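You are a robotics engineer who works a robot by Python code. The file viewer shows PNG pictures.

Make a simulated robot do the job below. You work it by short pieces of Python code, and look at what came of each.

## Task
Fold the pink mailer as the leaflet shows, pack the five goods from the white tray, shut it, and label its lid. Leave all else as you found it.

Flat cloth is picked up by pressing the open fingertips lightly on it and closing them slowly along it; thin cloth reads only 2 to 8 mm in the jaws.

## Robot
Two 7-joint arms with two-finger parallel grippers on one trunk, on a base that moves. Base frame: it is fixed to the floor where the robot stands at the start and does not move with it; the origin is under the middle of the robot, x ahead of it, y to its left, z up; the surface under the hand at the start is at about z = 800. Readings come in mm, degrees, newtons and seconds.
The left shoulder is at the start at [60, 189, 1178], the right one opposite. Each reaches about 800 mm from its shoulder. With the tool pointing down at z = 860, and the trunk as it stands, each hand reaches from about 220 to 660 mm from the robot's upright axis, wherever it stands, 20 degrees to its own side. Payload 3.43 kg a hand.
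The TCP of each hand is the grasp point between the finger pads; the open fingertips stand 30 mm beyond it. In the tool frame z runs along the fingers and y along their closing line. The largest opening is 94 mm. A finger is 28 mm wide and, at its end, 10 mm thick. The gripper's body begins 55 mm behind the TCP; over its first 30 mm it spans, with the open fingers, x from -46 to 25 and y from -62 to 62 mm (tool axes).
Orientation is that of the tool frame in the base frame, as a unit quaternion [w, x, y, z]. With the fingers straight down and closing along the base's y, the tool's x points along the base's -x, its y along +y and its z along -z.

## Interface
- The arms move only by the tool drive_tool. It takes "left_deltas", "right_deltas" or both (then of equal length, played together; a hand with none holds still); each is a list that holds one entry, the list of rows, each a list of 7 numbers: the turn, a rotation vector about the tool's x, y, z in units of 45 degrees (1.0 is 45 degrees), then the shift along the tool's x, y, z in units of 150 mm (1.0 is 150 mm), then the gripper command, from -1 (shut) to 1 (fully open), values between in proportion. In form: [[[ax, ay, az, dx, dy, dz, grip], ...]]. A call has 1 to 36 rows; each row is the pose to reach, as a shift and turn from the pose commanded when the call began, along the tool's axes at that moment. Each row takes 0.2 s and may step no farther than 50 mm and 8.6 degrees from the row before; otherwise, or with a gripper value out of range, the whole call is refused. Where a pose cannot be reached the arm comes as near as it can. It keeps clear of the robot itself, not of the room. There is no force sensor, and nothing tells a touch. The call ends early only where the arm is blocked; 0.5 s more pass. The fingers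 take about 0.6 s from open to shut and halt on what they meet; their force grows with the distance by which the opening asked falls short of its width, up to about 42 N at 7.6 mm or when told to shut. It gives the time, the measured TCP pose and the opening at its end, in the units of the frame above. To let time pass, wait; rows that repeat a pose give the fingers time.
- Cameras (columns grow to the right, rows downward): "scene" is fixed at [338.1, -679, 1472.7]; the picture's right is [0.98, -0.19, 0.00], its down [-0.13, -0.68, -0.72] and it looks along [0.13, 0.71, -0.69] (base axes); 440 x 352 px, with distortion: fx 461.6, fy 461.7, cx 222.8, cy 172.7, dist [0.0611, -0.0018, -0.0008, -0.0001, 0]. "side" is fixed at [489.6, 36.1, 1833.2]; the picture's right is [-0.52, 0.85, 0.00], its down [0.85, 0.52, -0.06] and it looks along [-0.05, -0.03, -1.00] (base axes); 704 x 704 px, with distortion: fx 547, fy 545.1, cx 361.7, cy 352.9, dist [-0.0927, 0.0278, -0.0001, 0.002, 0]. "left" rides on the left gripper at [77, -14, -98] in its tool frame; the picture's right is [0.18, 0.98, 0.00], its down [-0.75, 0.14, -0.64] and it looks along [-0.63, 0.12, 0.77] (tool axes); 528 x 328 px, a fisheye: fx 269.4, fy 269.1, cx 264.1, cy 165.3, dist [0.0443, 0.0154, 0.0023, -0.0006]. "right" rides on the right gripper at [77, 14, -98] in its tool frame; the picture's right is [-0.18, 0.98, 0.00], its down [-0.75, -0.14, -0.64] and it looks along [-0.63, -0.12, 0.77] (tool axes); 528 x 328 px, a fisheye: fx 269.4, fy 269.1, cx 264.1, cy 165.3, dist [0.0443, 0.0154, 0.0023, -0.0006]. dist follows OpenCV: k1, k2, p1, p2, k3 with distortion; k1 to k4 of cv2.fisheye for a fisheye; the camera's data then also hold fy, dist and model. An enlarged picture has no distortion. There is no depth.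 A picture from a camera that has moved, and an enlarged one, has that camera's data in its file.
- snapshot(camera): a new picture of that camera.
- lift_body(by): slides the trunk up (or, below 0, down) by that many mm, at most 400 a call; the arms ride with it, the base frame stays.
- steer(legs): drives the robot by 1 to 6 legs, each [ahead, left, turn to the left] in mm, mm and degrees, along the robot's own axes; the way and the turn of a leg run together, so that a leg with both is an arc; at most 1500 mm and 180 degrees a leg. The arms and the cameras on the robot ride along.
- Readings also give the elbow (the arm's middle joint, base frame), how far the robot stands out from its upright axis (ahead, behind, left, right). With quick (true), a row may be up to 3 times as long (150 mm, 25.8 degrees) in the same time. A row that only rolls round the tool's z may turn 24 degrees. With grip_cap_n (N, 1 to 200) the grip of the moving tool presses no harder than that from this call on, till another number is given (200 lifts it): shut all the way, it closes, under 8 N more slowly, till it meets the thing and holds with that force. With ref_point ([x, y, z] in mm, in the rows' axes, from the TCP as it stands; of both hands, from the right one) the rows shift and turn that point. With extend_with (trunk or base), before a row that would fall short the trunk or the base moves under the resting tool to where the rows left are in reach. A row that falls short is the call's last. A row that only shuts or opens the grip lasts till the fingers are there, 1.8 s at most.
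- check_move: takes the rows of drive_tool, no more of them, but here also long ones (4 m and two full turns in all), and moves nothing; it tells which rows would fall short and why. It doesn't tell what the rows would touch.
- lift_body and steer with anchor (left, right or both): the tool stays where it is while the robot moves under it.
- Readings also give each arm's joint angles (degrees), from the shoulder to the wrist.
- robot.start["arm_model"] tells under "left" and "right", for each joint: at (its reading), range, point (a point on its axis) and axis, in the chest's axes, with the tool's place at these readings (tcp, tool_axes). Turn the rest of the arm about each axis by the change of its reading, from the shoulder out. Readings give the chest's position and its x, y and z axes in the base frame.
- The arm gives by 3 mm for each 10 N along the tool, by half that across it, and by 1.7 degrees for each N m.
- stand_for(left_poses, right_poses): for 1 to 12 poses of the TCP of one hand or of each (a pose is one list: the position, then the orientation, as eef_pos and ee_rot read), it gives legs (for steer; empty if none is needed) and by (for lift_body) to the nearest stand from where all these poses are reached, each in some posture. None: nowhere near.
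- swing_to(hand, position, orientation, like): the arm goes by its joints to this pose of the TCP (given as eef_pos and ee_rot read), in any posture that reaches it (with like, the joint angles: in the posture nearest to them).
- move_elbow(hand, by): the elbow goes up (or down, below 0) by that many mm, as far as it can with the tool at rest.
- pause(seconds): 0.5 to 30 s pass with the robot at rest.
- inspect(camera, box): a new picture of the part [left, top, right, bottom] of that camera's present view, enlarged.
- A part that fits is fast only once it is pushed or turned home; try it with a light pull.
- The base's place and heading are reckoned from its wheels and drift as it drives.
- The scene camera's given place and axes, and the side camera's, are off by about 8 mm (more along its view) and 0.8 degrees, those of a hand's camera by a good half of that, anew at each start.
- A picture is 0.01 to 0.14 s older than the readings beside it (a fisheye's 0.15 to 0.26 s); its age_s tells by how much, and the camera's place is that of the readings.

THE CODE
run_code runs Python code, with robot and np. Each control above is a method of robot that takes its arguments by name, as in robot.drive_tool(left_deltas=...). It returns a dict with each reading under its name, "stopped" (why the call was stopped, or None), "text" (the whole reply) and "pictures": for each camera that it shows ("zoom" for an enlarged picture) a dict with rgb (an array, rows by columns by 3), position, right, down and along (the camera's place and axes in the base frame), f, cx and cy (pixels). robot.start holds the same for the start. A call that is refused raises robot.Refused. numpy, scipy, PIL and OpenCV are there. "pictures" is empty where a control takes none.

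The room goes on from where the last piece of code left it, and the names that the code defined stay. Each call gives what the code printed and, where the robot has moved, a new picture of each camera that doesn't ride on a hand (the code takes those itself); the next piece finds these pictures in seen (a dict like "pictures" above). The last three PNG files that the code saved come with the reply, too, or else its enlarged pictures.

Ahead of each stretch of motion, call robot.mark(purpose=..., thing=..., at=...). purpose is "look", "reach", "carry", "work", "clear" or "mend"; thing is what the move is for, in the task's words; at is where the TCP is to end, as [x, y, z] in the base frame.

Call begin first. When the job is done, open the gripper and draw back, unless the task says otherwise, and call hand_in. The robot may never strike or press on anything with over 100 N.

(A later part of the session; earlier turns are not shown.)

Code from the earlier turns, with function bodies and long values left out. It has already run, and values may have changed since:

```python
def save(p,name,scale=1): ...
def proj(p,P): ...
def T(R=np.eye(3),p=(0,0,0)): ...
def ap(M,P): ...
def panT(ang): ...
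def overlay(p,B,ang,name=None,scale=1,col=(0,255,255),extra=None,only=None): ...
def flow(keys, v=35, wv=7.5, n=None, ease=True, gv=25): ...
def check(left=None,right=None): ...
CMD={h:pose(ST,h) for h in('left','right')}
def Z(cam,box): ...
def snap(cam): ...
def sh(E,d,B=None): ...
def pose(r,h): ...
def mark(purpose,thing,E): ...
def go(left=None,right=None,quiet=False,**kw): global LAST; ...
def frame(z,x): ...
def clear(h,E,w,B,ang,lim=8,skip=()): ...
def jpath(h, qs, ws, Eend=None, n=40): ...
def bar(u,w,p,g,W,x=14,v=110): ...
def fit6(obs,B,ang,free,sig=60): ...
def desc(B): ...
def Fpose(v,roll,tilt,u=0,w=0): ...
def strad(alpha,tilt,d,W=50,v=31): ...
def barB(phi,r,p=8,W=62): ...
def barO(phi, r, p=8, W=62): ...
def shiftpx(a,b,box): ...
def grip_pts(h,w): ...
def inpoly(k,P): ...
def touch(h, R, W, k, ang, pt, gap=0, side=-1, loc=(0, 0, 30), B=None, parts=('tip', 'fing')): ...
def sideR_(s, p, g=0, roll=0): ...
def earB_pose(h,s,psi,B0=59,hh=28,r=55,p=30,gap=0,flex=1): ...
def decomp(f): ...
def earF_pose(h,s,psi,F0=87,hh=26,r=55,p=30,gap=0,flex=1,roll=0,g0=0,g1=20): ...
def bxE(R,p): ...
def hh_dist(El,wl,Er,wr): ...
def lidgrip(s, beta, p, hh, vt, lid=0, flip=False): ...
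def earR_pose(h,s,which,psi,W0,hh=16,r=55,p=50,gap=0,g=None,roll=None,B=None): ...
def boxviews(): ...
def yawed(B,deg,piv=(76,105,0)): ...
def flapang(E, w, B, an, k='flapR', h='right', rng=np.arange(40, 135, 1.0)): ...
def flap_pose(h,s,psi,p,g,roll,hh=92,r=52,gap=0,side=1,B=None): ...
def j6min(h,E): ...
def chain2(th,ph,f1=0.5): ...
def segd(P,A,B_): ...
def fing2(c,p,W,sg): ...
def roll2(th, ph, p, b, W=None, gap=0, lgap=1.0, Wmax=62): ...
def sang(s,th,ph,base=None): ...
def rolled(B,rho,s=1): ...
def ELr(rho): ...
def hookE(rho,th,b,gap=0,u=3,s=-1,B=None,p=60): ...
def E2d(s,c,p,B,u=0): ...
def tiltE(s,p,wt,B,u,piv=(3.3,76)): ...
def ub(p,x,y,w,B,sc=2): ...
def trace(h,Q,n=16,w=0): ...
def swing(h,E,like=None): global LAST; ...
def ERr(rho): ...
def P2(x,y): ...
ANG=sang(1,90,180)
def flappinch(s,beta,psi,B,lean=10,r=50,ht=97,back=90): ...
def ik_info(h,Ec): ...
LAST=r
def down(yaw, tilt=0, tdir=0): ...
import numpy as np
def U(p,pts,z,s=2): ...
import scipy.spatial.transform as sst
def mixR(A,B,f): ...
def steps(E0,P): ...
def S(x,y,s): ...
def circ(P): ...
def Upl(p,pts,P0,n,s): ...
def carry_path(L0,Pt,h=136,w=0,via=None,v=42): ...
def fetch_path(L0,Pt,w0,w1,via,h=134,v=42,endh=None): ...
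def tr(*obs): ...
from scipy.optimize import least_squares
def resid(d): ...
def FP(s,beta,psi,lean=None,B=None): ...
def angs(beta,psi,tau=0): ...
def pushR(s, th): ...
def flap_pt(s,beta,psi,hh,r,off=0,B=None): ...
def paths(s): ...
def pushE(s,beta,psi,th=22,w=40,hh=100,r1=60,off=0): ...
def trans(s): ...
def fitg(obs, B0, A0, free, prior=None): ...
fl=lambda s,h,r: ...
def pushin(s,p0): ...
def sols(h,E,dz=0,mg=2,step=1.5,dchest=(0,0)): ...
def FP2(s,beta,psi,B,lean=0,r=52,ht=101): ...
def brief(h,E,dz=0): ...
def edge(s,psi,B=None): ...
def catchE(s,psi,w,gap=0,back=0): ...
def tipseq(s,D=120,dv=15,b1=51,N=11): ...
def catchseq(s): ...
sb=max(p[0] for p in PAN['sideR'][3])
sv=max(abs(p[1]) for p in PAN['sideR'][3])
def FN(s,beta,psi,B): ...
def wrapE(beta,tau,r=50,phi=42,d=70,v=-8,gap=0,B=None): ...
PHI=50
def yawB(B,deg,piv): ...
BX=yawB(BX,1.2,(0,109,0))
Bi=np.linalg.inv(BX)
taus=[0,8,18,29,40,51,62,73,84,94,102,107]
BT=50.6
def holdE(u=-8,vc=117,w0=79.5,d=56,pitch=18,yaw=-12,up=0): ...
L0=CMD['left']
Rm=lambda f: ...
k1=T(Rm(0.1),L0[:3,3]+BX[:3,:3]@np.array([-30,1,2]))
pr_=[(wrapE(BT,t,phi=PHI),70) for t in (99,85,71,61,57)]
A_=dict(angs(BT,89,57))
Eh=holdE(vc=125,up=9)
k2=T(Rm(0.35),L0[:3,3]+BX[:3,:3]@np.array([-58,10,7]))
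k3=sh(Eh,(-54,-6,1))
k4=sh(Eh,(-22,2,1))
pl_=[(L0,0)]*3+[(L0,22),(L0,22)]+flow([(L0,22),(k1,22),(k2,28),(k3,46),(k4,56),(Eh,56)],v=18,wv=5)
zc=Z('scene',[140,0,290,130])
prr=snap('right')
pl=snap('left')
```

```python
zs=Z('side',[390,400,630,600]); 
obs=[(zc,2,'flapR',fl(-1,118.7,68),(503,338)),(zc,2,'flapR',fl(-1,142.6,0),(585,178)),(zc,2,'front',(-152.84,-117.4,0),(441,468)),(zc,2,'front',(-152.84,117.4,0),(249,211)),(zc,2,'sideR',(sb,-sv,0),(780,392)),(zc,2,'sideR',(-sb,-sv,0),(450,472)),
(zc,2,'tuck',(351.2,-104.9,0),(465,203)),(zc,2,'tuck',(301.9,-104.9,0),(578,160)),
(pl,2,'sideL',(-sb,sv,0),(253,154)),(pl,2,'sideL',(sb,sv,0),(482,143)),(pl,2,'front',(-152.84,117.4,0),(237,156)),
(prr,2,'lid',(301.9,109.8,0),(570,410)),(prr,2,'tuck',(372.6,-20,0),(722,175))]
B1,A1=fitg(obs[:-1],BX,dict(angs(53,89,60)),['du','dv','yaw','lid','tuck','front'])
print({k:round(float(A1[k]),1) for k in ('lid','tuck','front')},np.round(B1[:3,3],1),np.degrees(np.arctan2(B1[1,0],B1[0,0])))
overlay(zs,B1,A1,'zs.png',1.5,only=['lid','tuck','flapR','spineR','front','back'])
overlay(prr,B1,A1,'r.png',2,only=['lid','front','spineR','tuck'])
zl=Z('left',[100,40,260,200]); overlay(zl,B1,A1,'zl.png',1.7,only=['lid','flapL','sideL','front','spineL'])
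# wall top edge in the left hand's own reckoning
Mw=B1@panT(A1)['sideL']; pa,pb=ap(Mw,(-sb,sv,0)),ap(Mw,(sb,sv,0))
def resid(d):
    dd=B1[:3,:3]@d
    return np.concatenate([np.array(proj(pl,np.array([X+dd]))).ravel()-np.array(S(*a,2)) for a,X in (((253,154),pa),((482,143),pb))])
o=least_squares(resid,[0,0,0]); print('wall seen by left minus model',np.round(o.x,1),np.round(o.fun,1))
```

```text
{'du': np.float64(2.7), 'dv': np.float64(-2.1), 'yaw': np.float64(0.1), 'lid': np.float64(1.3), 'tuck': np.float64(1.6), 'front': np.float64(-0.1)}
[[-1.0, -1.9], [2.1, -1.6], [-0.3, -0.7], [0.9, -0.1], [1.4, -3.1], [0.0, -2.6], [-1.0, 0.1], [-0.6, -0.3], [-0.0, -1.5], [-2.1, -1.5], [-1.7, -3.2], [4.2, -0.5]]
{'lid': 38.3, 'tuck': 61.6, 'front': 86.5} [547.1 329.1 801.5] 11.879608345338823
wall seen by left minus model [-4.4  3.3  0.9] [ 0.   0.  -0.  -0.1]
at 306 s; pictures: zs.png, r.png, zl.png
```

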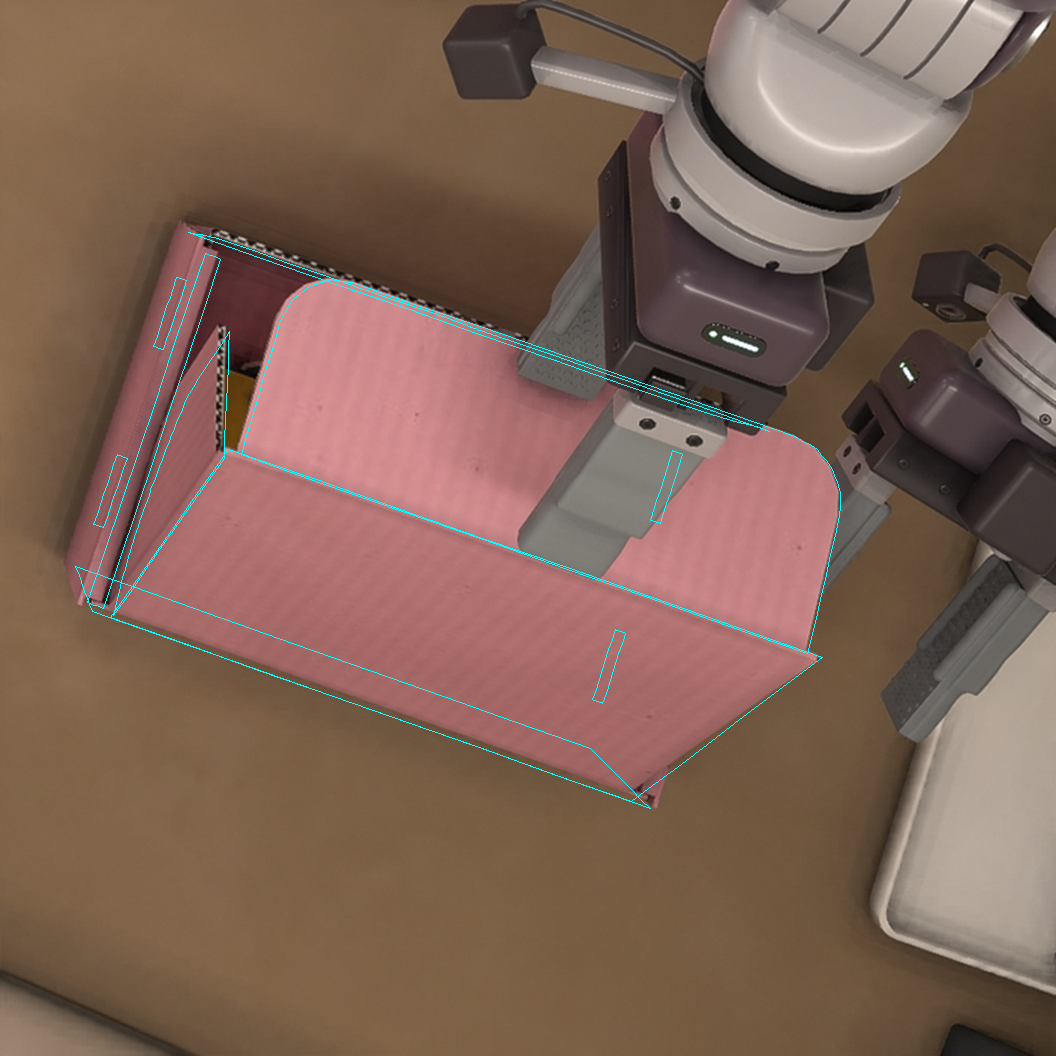

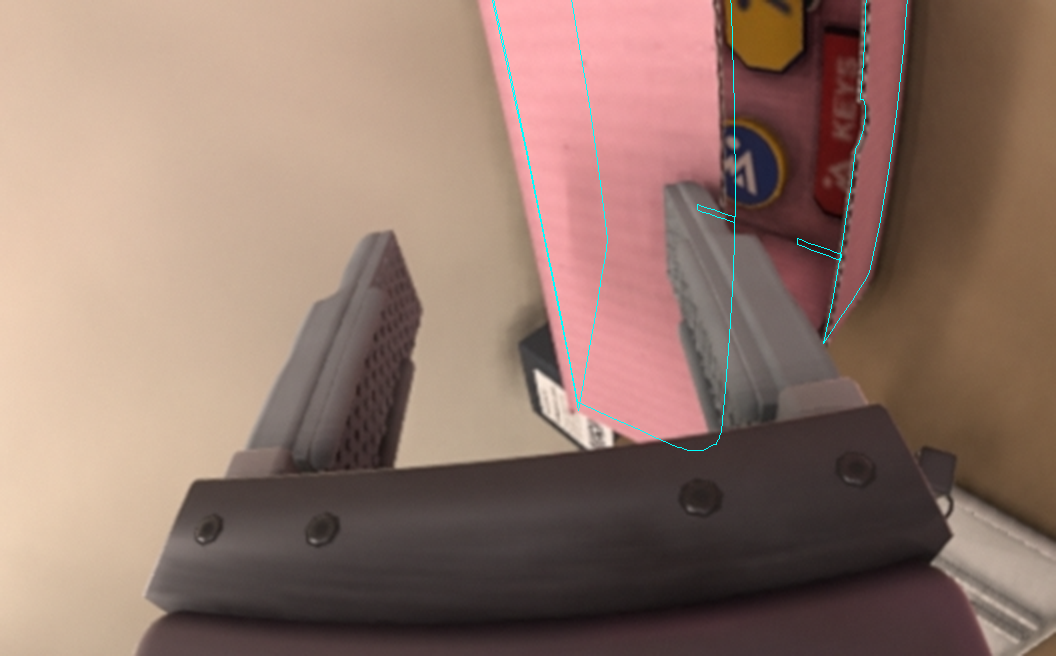

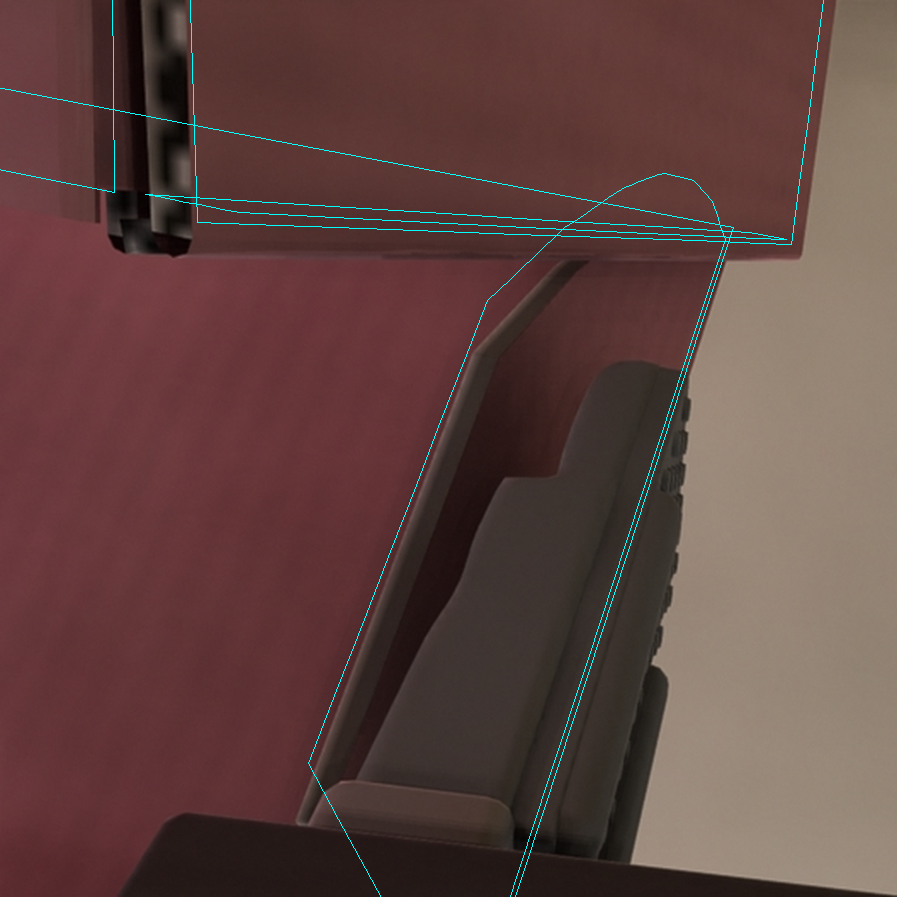

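```python
BX=B1; Bi=np.linalg.inv(BX)
Eh=holdE(u=-10,vc=118.3,w0=76.0)
mark('work','left wall of the pink mailer',Eh)
r=go([(holdE(u=-10,vc=119,w0=84),56),(holdE(u=-10,vc=118.3,w0=79),56),(Eh,56)],None)
M=BX@panT(angs(53,89,61))['tuck']; D=np.linalg.inv(M)@pose(LAST,'right'); ysg=-np.sign((Bi@pose(LAST,'right'))[2,1])
print('Pp on tuck',np.round(ap(D,(0,ysg*35,30))-[301.9,0,0],1))
zl=Z('left',[100,40,260,200]); overlay(zl,BX,A1,'zl.png',1.7,only=['flapL','sideL','front'])
seq=[(52,66,54,70),(50.5,74,52,63),(48.5,83,50,57),(46,92,48,52),(43,100,46,48),(40,106,45,44),(36.5,108,45,44),(34,108,45,44)]
pr_=[(wrapE(b,t,r=rr,d=d,phi=PHI,v=-6),d) for b,t,rr,d in seq]
print(steps(CMD['right'],pr_))
for (E,d),(b,t,rr,_) in zip(pr_,seq): print(b,t,clear('right',E,d,BX,angs(b,89,t),lim=8),hh_dist(Eh,56,E,d)[0])
```

```text
left box [-28.7 156.8 100.3] err [-1.9  1.2  1.7] rot [-0.2  0.   0.1] w 55.4 q [  0  44  76  59  -9 -70   1]
right box [-72.6  -6.4 242. ] err [-0.4 -0.6  1.6] rot [-0.1  0.  -0.1] w 69.6 q [ -32   17   46   98   41  -34 -106]
t 307.3 chest z 1226.1 stopped None
Pp on tuck [58.1 -6.5 -8.3]
[(7.0, 0.1), (15.0, 0.0), (15.0, 0.0), (15.0, 0.0), (12.0, 0.0), (10.0, 0.0), (9.0, 0.0), (6.0, 0.0)]
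52 66 tip+/tuck 0 118.3
50.5 74 tip+/tuck 0 114.8
48.5 83 tip+/tuck 0 112.3
46 92 tip+/tuck 0, tip-/lid 5, tip-/tuck 6 105.3
43 100 tip+/tuck 0, tip-/lid 1, tip-/tuck 1 99.1
40 106 tip+/tuck 0, tip-/lid -1, tip-/tuck -1 94.5
36.5 108 tip+/tuck 0, tip-/lid -0, tip-/tuck 1 91.2
34 108 tip+/tuck 0, tip-/lid -0, tip-/tuck 2 89.6
at 307 s; pictures: scene, side, zl.png
```

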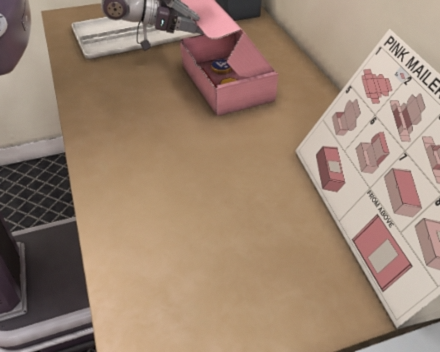

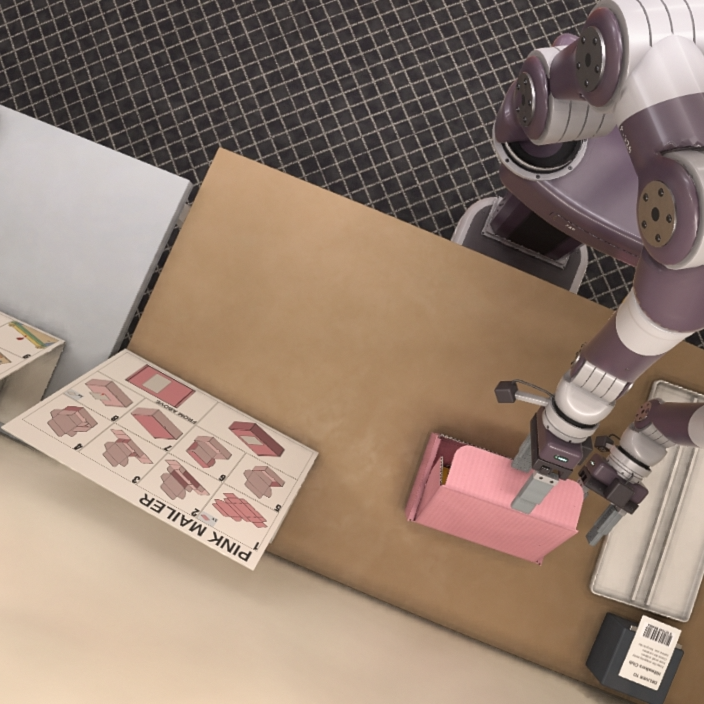

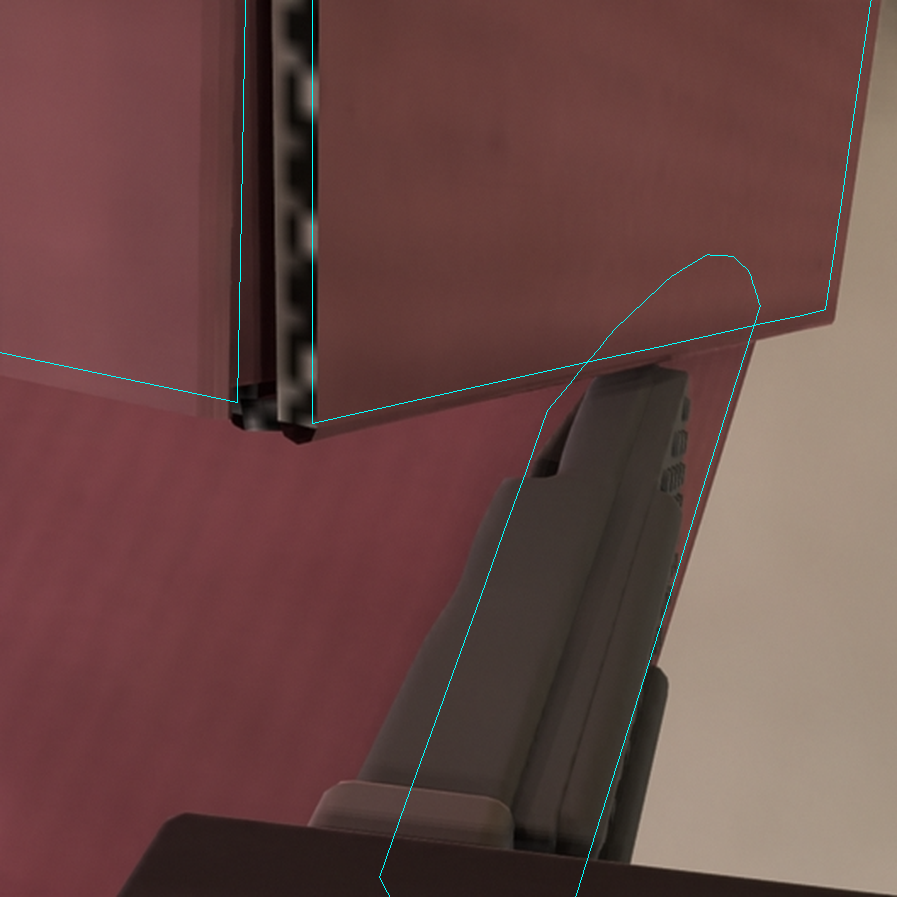

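```python
Eh2=holdE(u=-10,vc=117.8,w0=74.0)
seq=[(52.5,64,56,70),(51,73,53,64),(49,82,51,58),(46.5,91,49,53),(43.5,99,47,49),(40.5,105,45,45),(37,108,45,45),(34,108,45,45)]
pr_=[(wrapE(b,t,r=rr,d=d,phi=PHI,v=-6),d) for b,t,rr,d in seq]
mark('work','tuck flap of the pink mailer',pr_[-1][0])
r=go([(Eh2,56)],pr_)
A_=angs(34,89,108)
zc=Z('scene',[150,10,290,130]); overlay(zc,BX,A_,'zc.png',2,only=['front','sideR','spineR','lid','flapR','tuck'])
prr=snap('right'); overlay(prr,BX,A_,'r.png',2,only=['lid','front','tuck'])
pl=snap('left'); overlay(pl,BX,A_,'l.png',2,only=['lid','flapL','sideL','front','tuck'])
```

```text
left box [-26.7 155.6  98.2] err [0.1 0.5 1.6] rot [-0.4 -0.4  0.4] w 54.7 q [  0  45  75  58  -8 -71   1]
right box [-72.2  -9.4 156.6] err [-2.7 -3.4  2.9] rot [ 0.2 -0.4 -0.3] w 45.4 q [-32  31  52  87  34 -42 -97]
t 309.2 chest z 1226.9 stopped None
at 309 s; pictures: scene, side, zc.png, r.png, l.png
```

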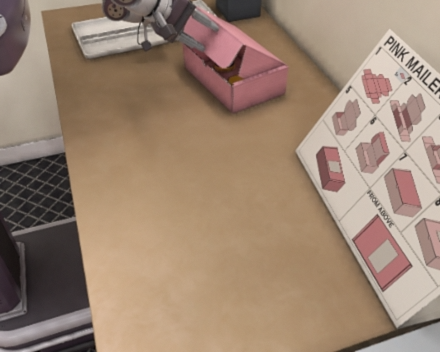

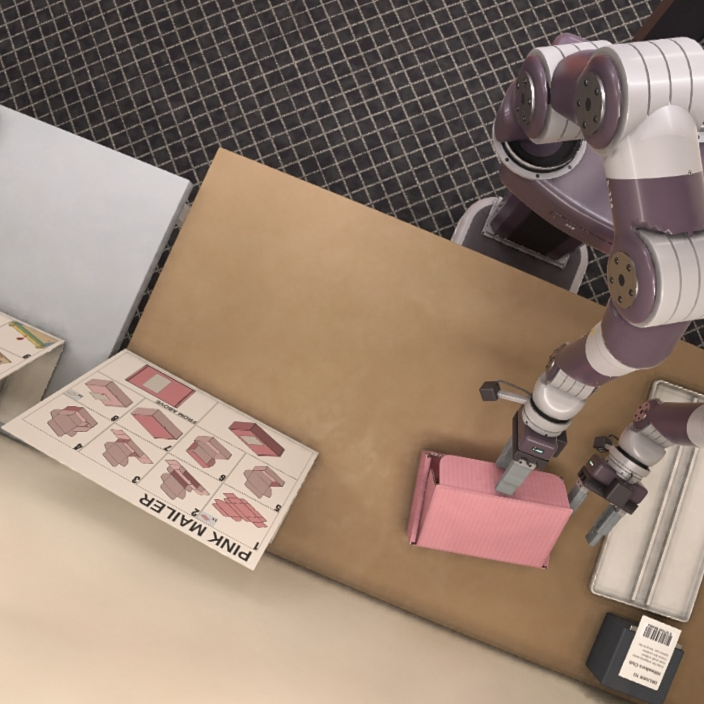

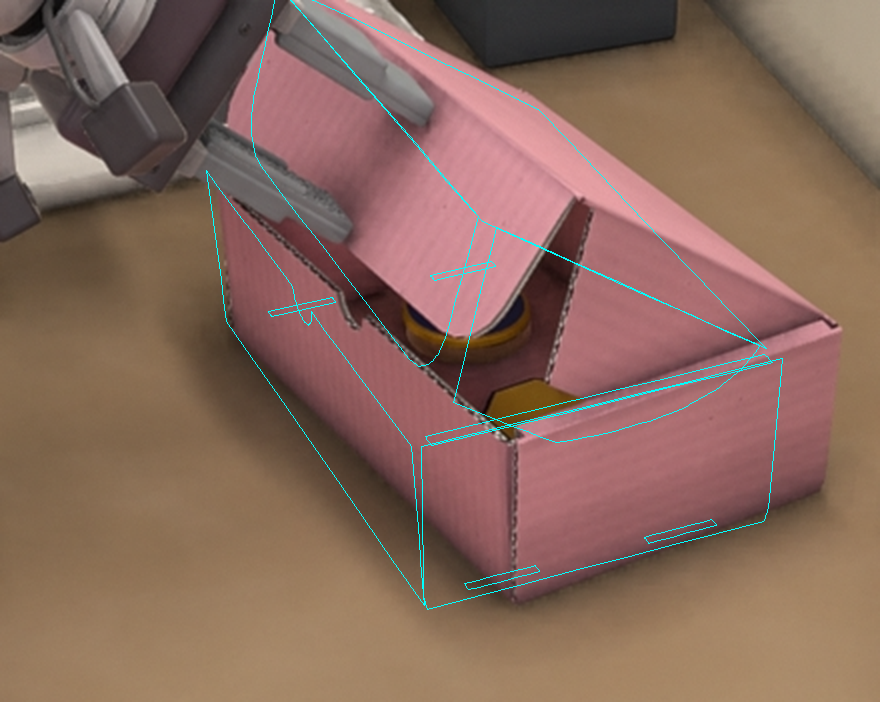

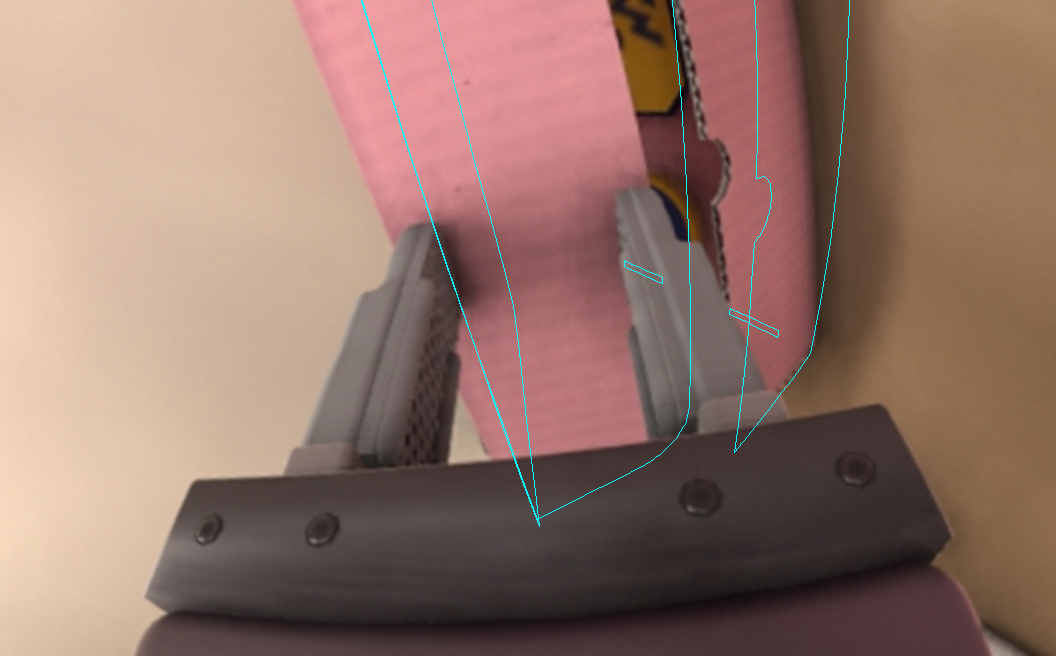

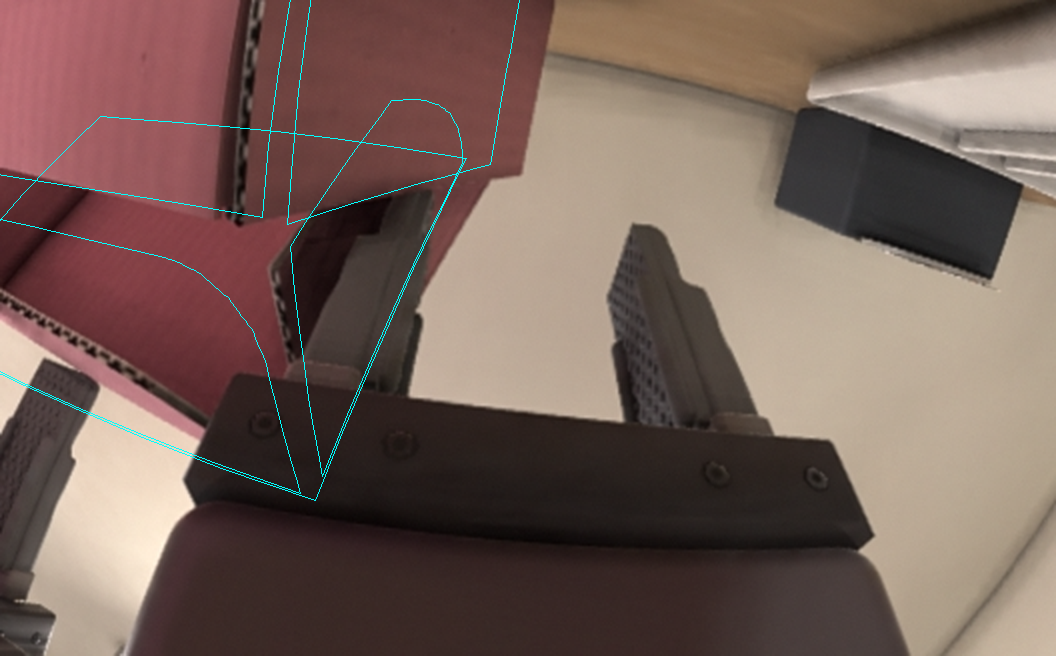

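```python
zs=Z('side',[390,400,630,600]); save(zs,'zs.png',1.5)
zl=Z('left',[100,40,280,200]); save(zl,'zl.png',1.8)
save(zc,'zc.png',2)
```

```text
at 309 s; pictures: zs.png, zl.png, zc.png
```

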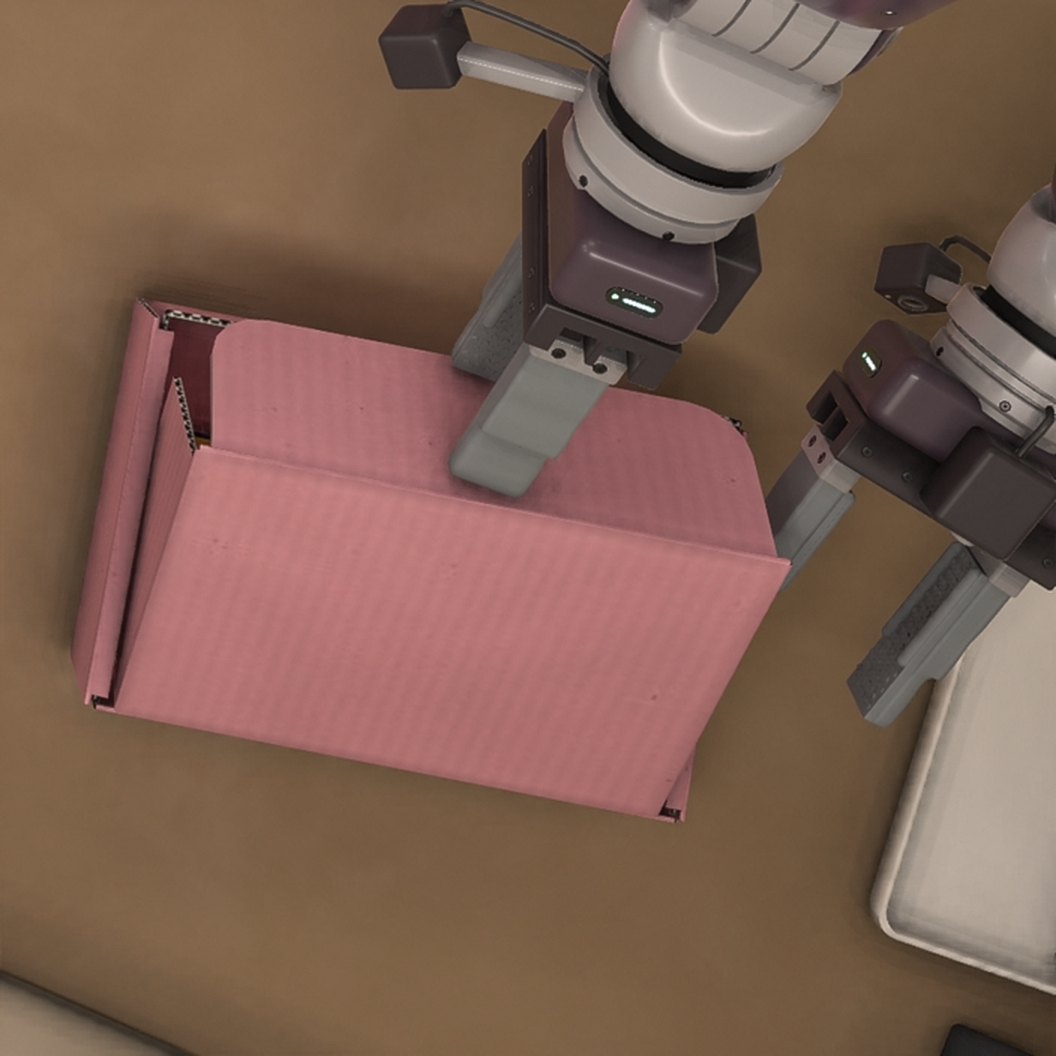

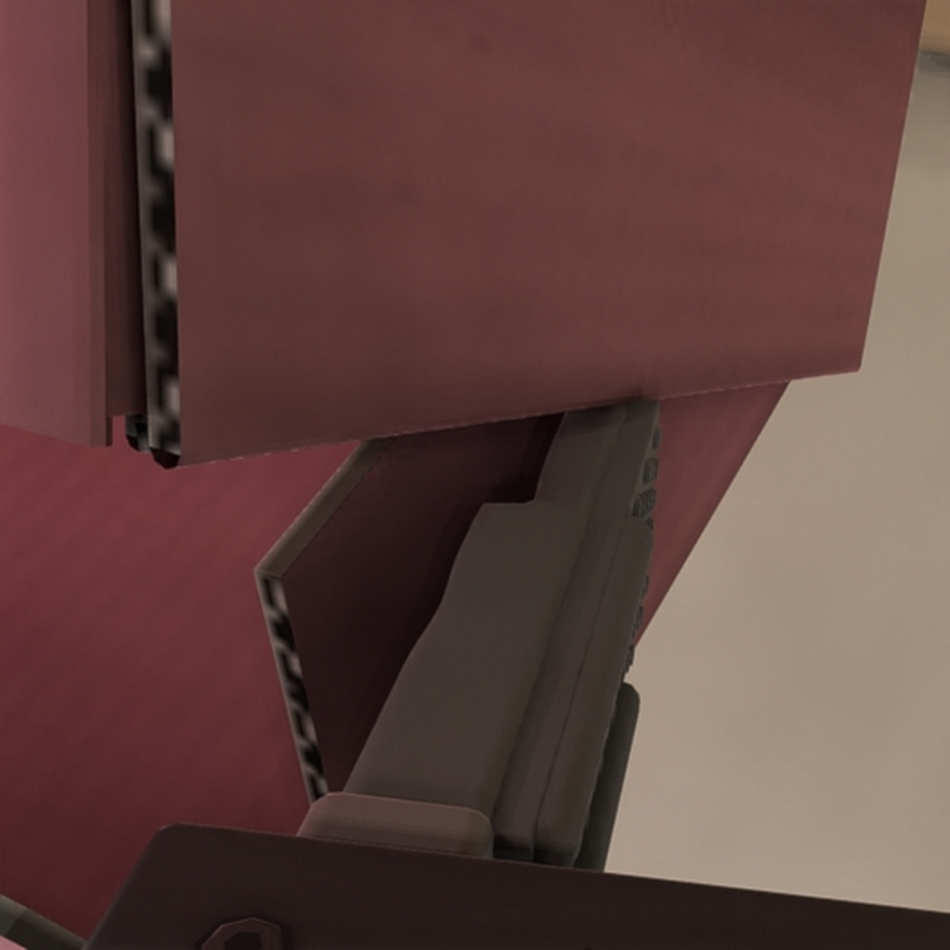

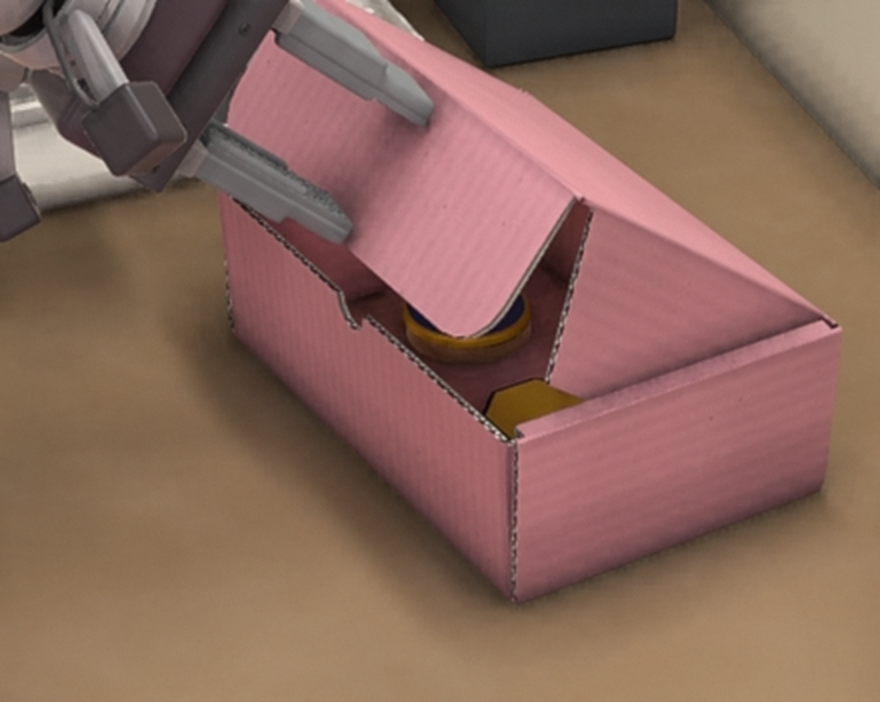

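```python
obs=[(zc,2,'flapR',fl(-1,118.7,68),(550,380)),(zc,2,'flapR',fl(-1,142.6,0),(589,213)),(zc,2,'front',(-152.84,-117.4,0),(510,440)),(zc,2,'sideR',(sb,-sv,0),(840,328)),(zc,2,'sideR',(-sb,-sv,0),(518,440)),(zc,2,'floor',(-76.2,-120,0),(514,598)),(zc,2,'floor',(76.2,-120,0),(822,487)),
(zc,2,'tuck',(351.2,-104.9,0),(503,312)),(zc,2,'tuck',(301.9,-104.9,0),(574,201)),
(zs,1.5,'lid',(301.9,109.8,0),(791,563)),(zs,1.5,'lid',(301.9,-109.8,0),(200,449)),(zs,1.5,'sideL',(sb,sv,0),(685,820)),(zs,1.5,'sideR',(sb,-sv,0),(87,703)),(zs,1.5,'front',(-152.84,-117.4,0),(167,315)),(zs,1.5,'flapR',fl(-1,118.7,68),(177,379)),(zs,1.5,'tuck',(372.6,-83,0),(250,321)),
(zl,1.8,'sideL',(-sb,sv,0),(165,455)),(zl,1.8,'sideL',(sb,sv,0),(856,366)),(zl,1.8,'flapL',fl(1,118.7,68),(269,571))]
B0=yawB(BX,10,(-30,118,0))
B1,A1=fitg(obs,B0,dict(angs(36,89,82)),['du','dv','yaw','lid','tuck','front','flapL','flapR'])
print({k:round(float(A1[k]),1) for k in ('lid','tuck','front','flapL','flapR')},np.round(B1[:3,3],1),np.degrees(np.arctan2(B1[1,0],B1[0,0])))
overlay(zs,B1,A1,'zs.png',1.5,only=['lid','tuck','flapR','spineR','front','back'])
overlay(prr,B1,A1,'r.png',2,only=['lid','front','spineR','tuck'])
overlay(zc,B1,A1,'zc.png',2,only=['front','sideR','spineR','lid','flapR','tuck'])
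Er_=pose(LAST,'right'); D=np.linalg.inv(B1@panT(A1)['tuck'])@Er_
print('lower Pp',np.round(ap(D,(0,ysg*22.7,30))-[301.9,0,0],1),'upper pad edge',np.round(ap(D,(0,-ysg*22.7,30))-[301.9,0,0],1),'upper back',np.round(ap(D,(0,-ysg*32.7,30))-[301.9,0,0],1))
El_=np.linalg.inv(B1)@pose(LAST,'left'); print('left tip',[np.round(ap(El_,(14,y,30)),1) for y in (-27.4,-37.4)], np.round(El_[:3,2],2))
print(clear('left',pose(LAST,'left'),55,B1,A1,lim=6),'|',clear('right',Er_,45,B1,A1,lim=6))
```

```text
{'du': np.float64(-3.4), 'dv': np.float64(-5.7), 'yaw': np.float64(-1.7), 'lid': np.float64(0.2), 'tuck': np.float64(6.1), 'front': np.float64(0.5), 'flapL': np.float64(-3.6), 'flapR': np.float64(-0.8)}
[[-2.2, 1.5], [0.8, -3.5], [-0.8, -0.5], [0.7, -1.5], [-0.3, -0.8], [1.4, 0.9], [-0.4, -0.4], [0.1, -1.0], [-0.3, -2.9], [0.4, -1.2], [-0.4, -1.4], [-1.3, 1.1], [0.6, 1.6], [-0.3, 0.4], [0.0, -2.1], [6.7, 0.6], [-1.6, -2.0], [-2.5, -2.3], [0.3, -1.6]]
{'lid': 54.2, 'tuck': 88.1, 'front': 87.0, 'flapL': 85.4, 'flapR': 88.2} [564.2 333.5 801.5] 20.20001314008795
lower Pp [57.4  1.8 -2.5] upper pad edge [12.2 -2.7 -1.2] upper back [ 2.2 -3.7 -1. ]
left tip [array([ -7.9, 125.4,  76. ]), array([-11.3, 116. ,  76.1])] [ 0.9  -0.33 -0.3 ]
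tip-/sideL -1, tip-/spineL -1, tip-/innerL 1, tip-/flapL 1, fing-/flapL 5 | tip+/tuck -0, tip-/lid 0, tip-/tuck -1
at 309 s; pictures: zs.png, r.png, zc.png
```

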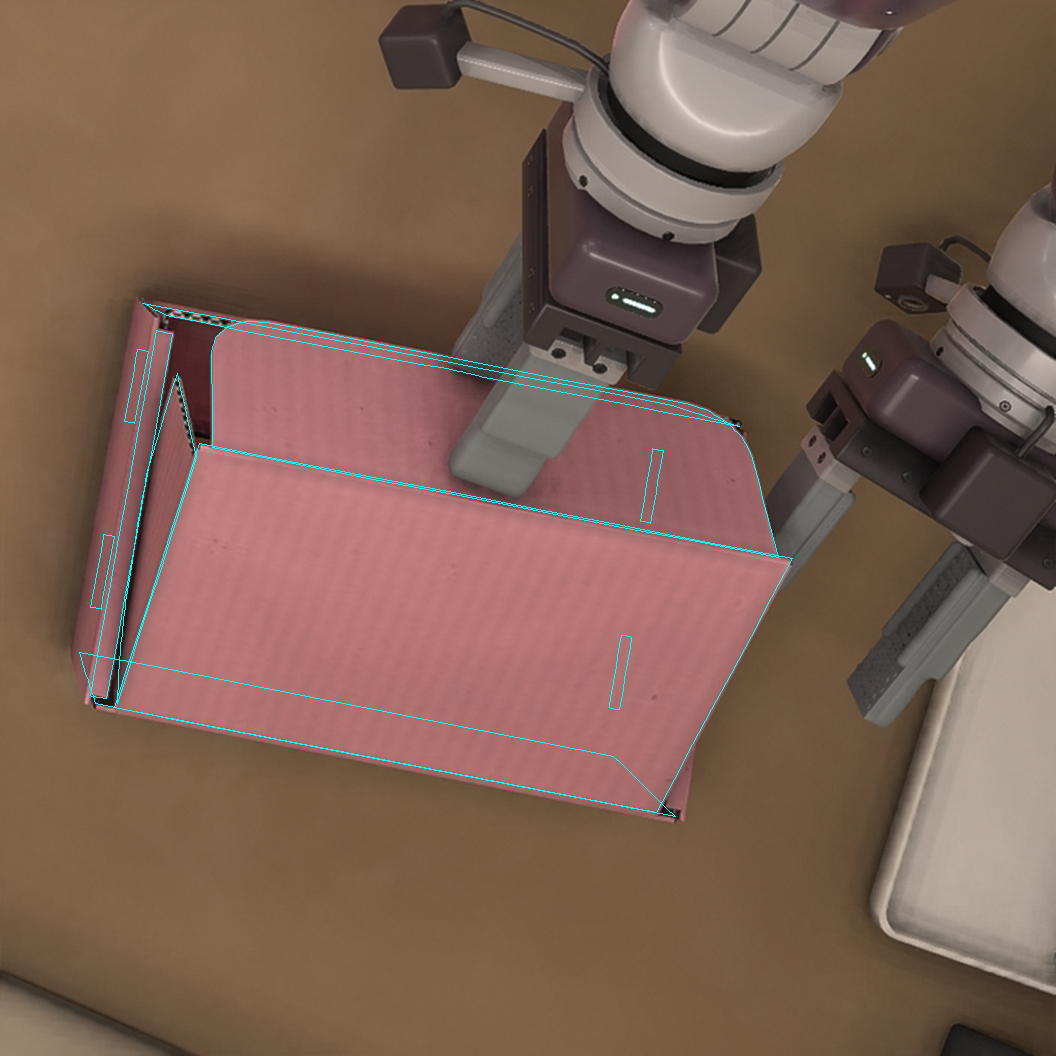

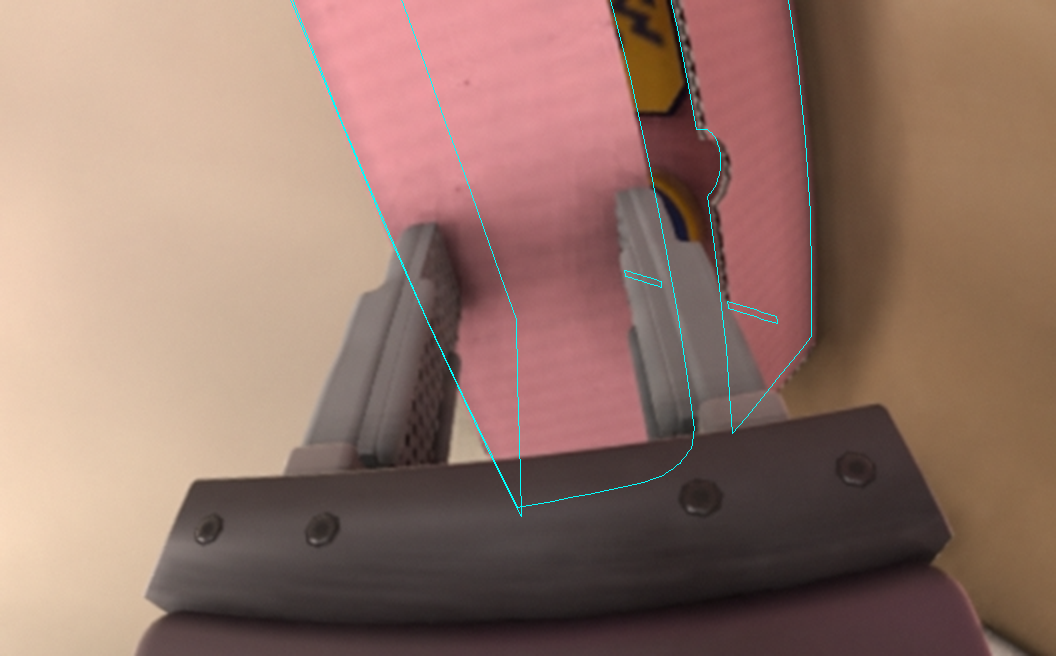

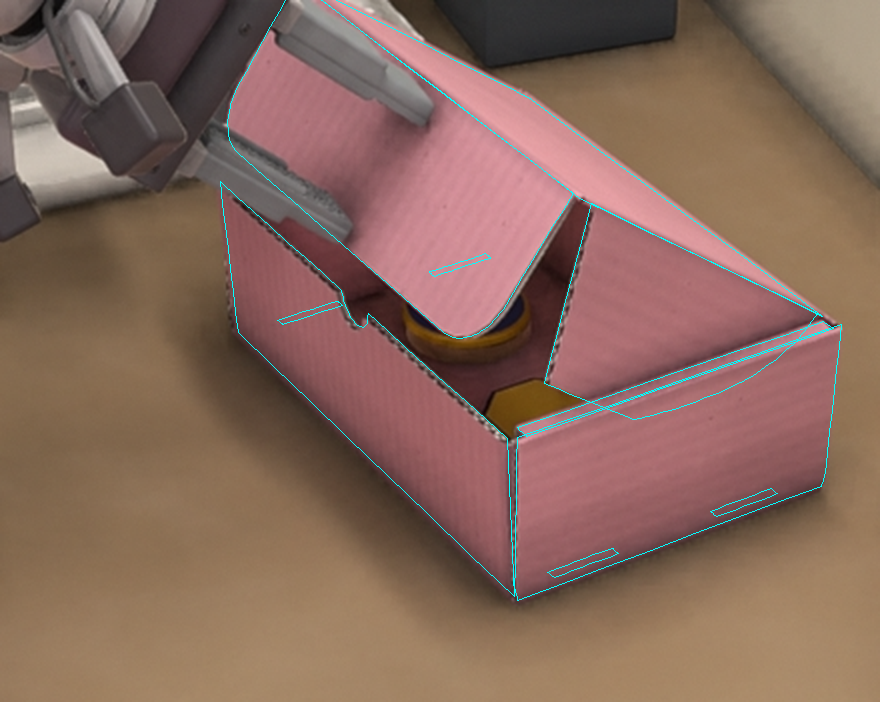

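```python
BX=B1; Bi=np.linalg.inv(BX); ANG.update(A1)
Rm_=pose(LAST,'right'); Rc=CMD['right']
f_=Rm_[:3,2]
k0=T(Rm_[:3,:3],Rm_[:3,3]-2.5*f_-[0,0,1])
E1=wrapE(36.3,85,r=51,d=63,phi=PHI,v=4); 
k1=T(mixR(k0[:3,:3],E1[:3,:3],0.5),(k0[:3,3]+E1[:3,3])/2-1.0*f_)
pr_=[(k0,45),(k1,54),(E1,63)]+[(wrapE(36.3,t,r=rr,d=63,phi=PHI,v=4),63) for t,rr in ((91,50),(98,49),(104,48),(108,47))]
print(steps(Rc,pr_))
mark('mend','tuck flap of the pink mailer',pr_[-1][0])
r=go(None,pr_)
A_=dict(angs(36.3,89,108),front=87)
zc=Z('scene',[150,10,290,130]); overlay(zc,BX,A_,'zc.png',2,only=['front','sideR','spineR','lid','flapR','tuck'])
prr=snap('right'); overlay(prr,BX,A_,'r.png',2,only=['lid','front','tuck'])
```

```text
[(7.0, 0.5), (9.0, 4.3), (9.0, 4.3), (6.0, 0.0), (6.0, 0.0), (5.0, 0.0), (3.0, 0.0)]
left box [-22.4 159.7  99.5] err [-0.7  0.6  2.9] rot [-0.6 -0.6  0.4] w 55.2 q [ -1  45  75  58  -8 -71   1]
right box [-65.3   1.7 166.7] err [-2.7 -2.3  2.7] rot [-0.3 -0.4  0.1] w 62.9 q [-26  30  51  85  19 -37 -96]
t 310.9 chest z 1226.9 stopped None
at 311 s; pictures: scene, side, zc.png, r.png
```

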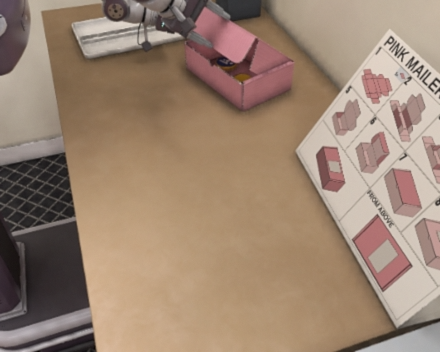

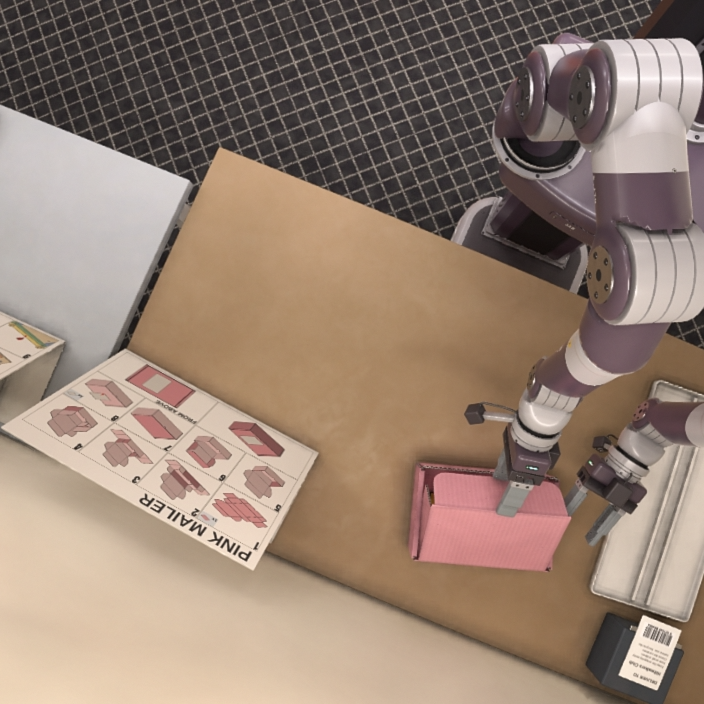

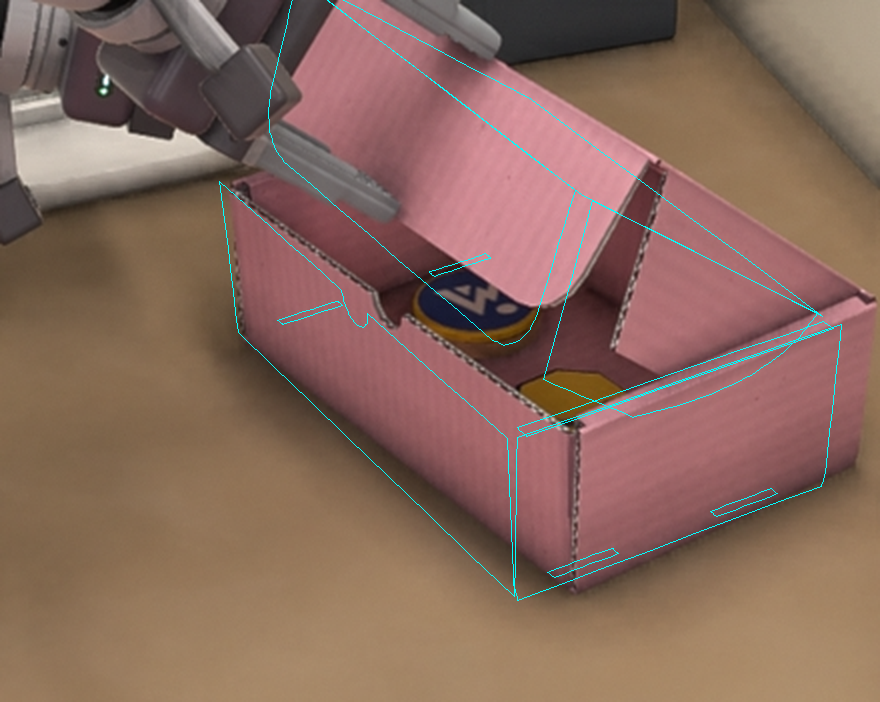

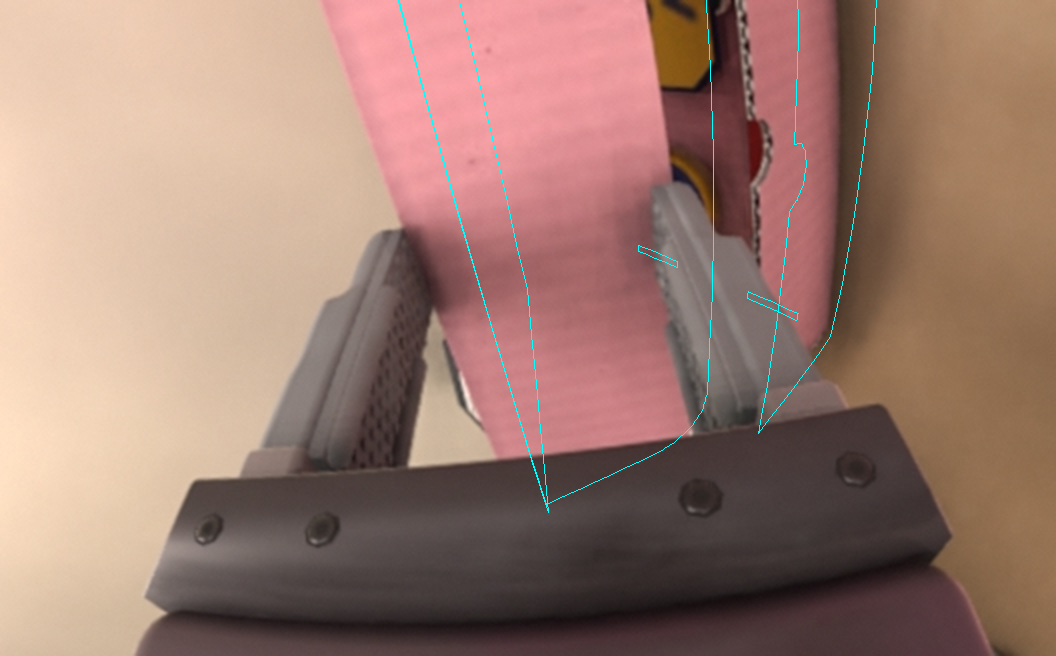

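```python
zr=Z('right',[160,85,260,185]); save(zr,'zr.png',1.6)
zc2=Z('scene',[195,5,255,55]); save(zc2,'zc2.png',2)
zs=Z('side',[390,410,630,610]); save(zs,'zs.png',1.5)
zl=Z('left',[100,40,300,200])
```

```text
at 311 s; pictures: zr.png, zc2.png, zs.png
```

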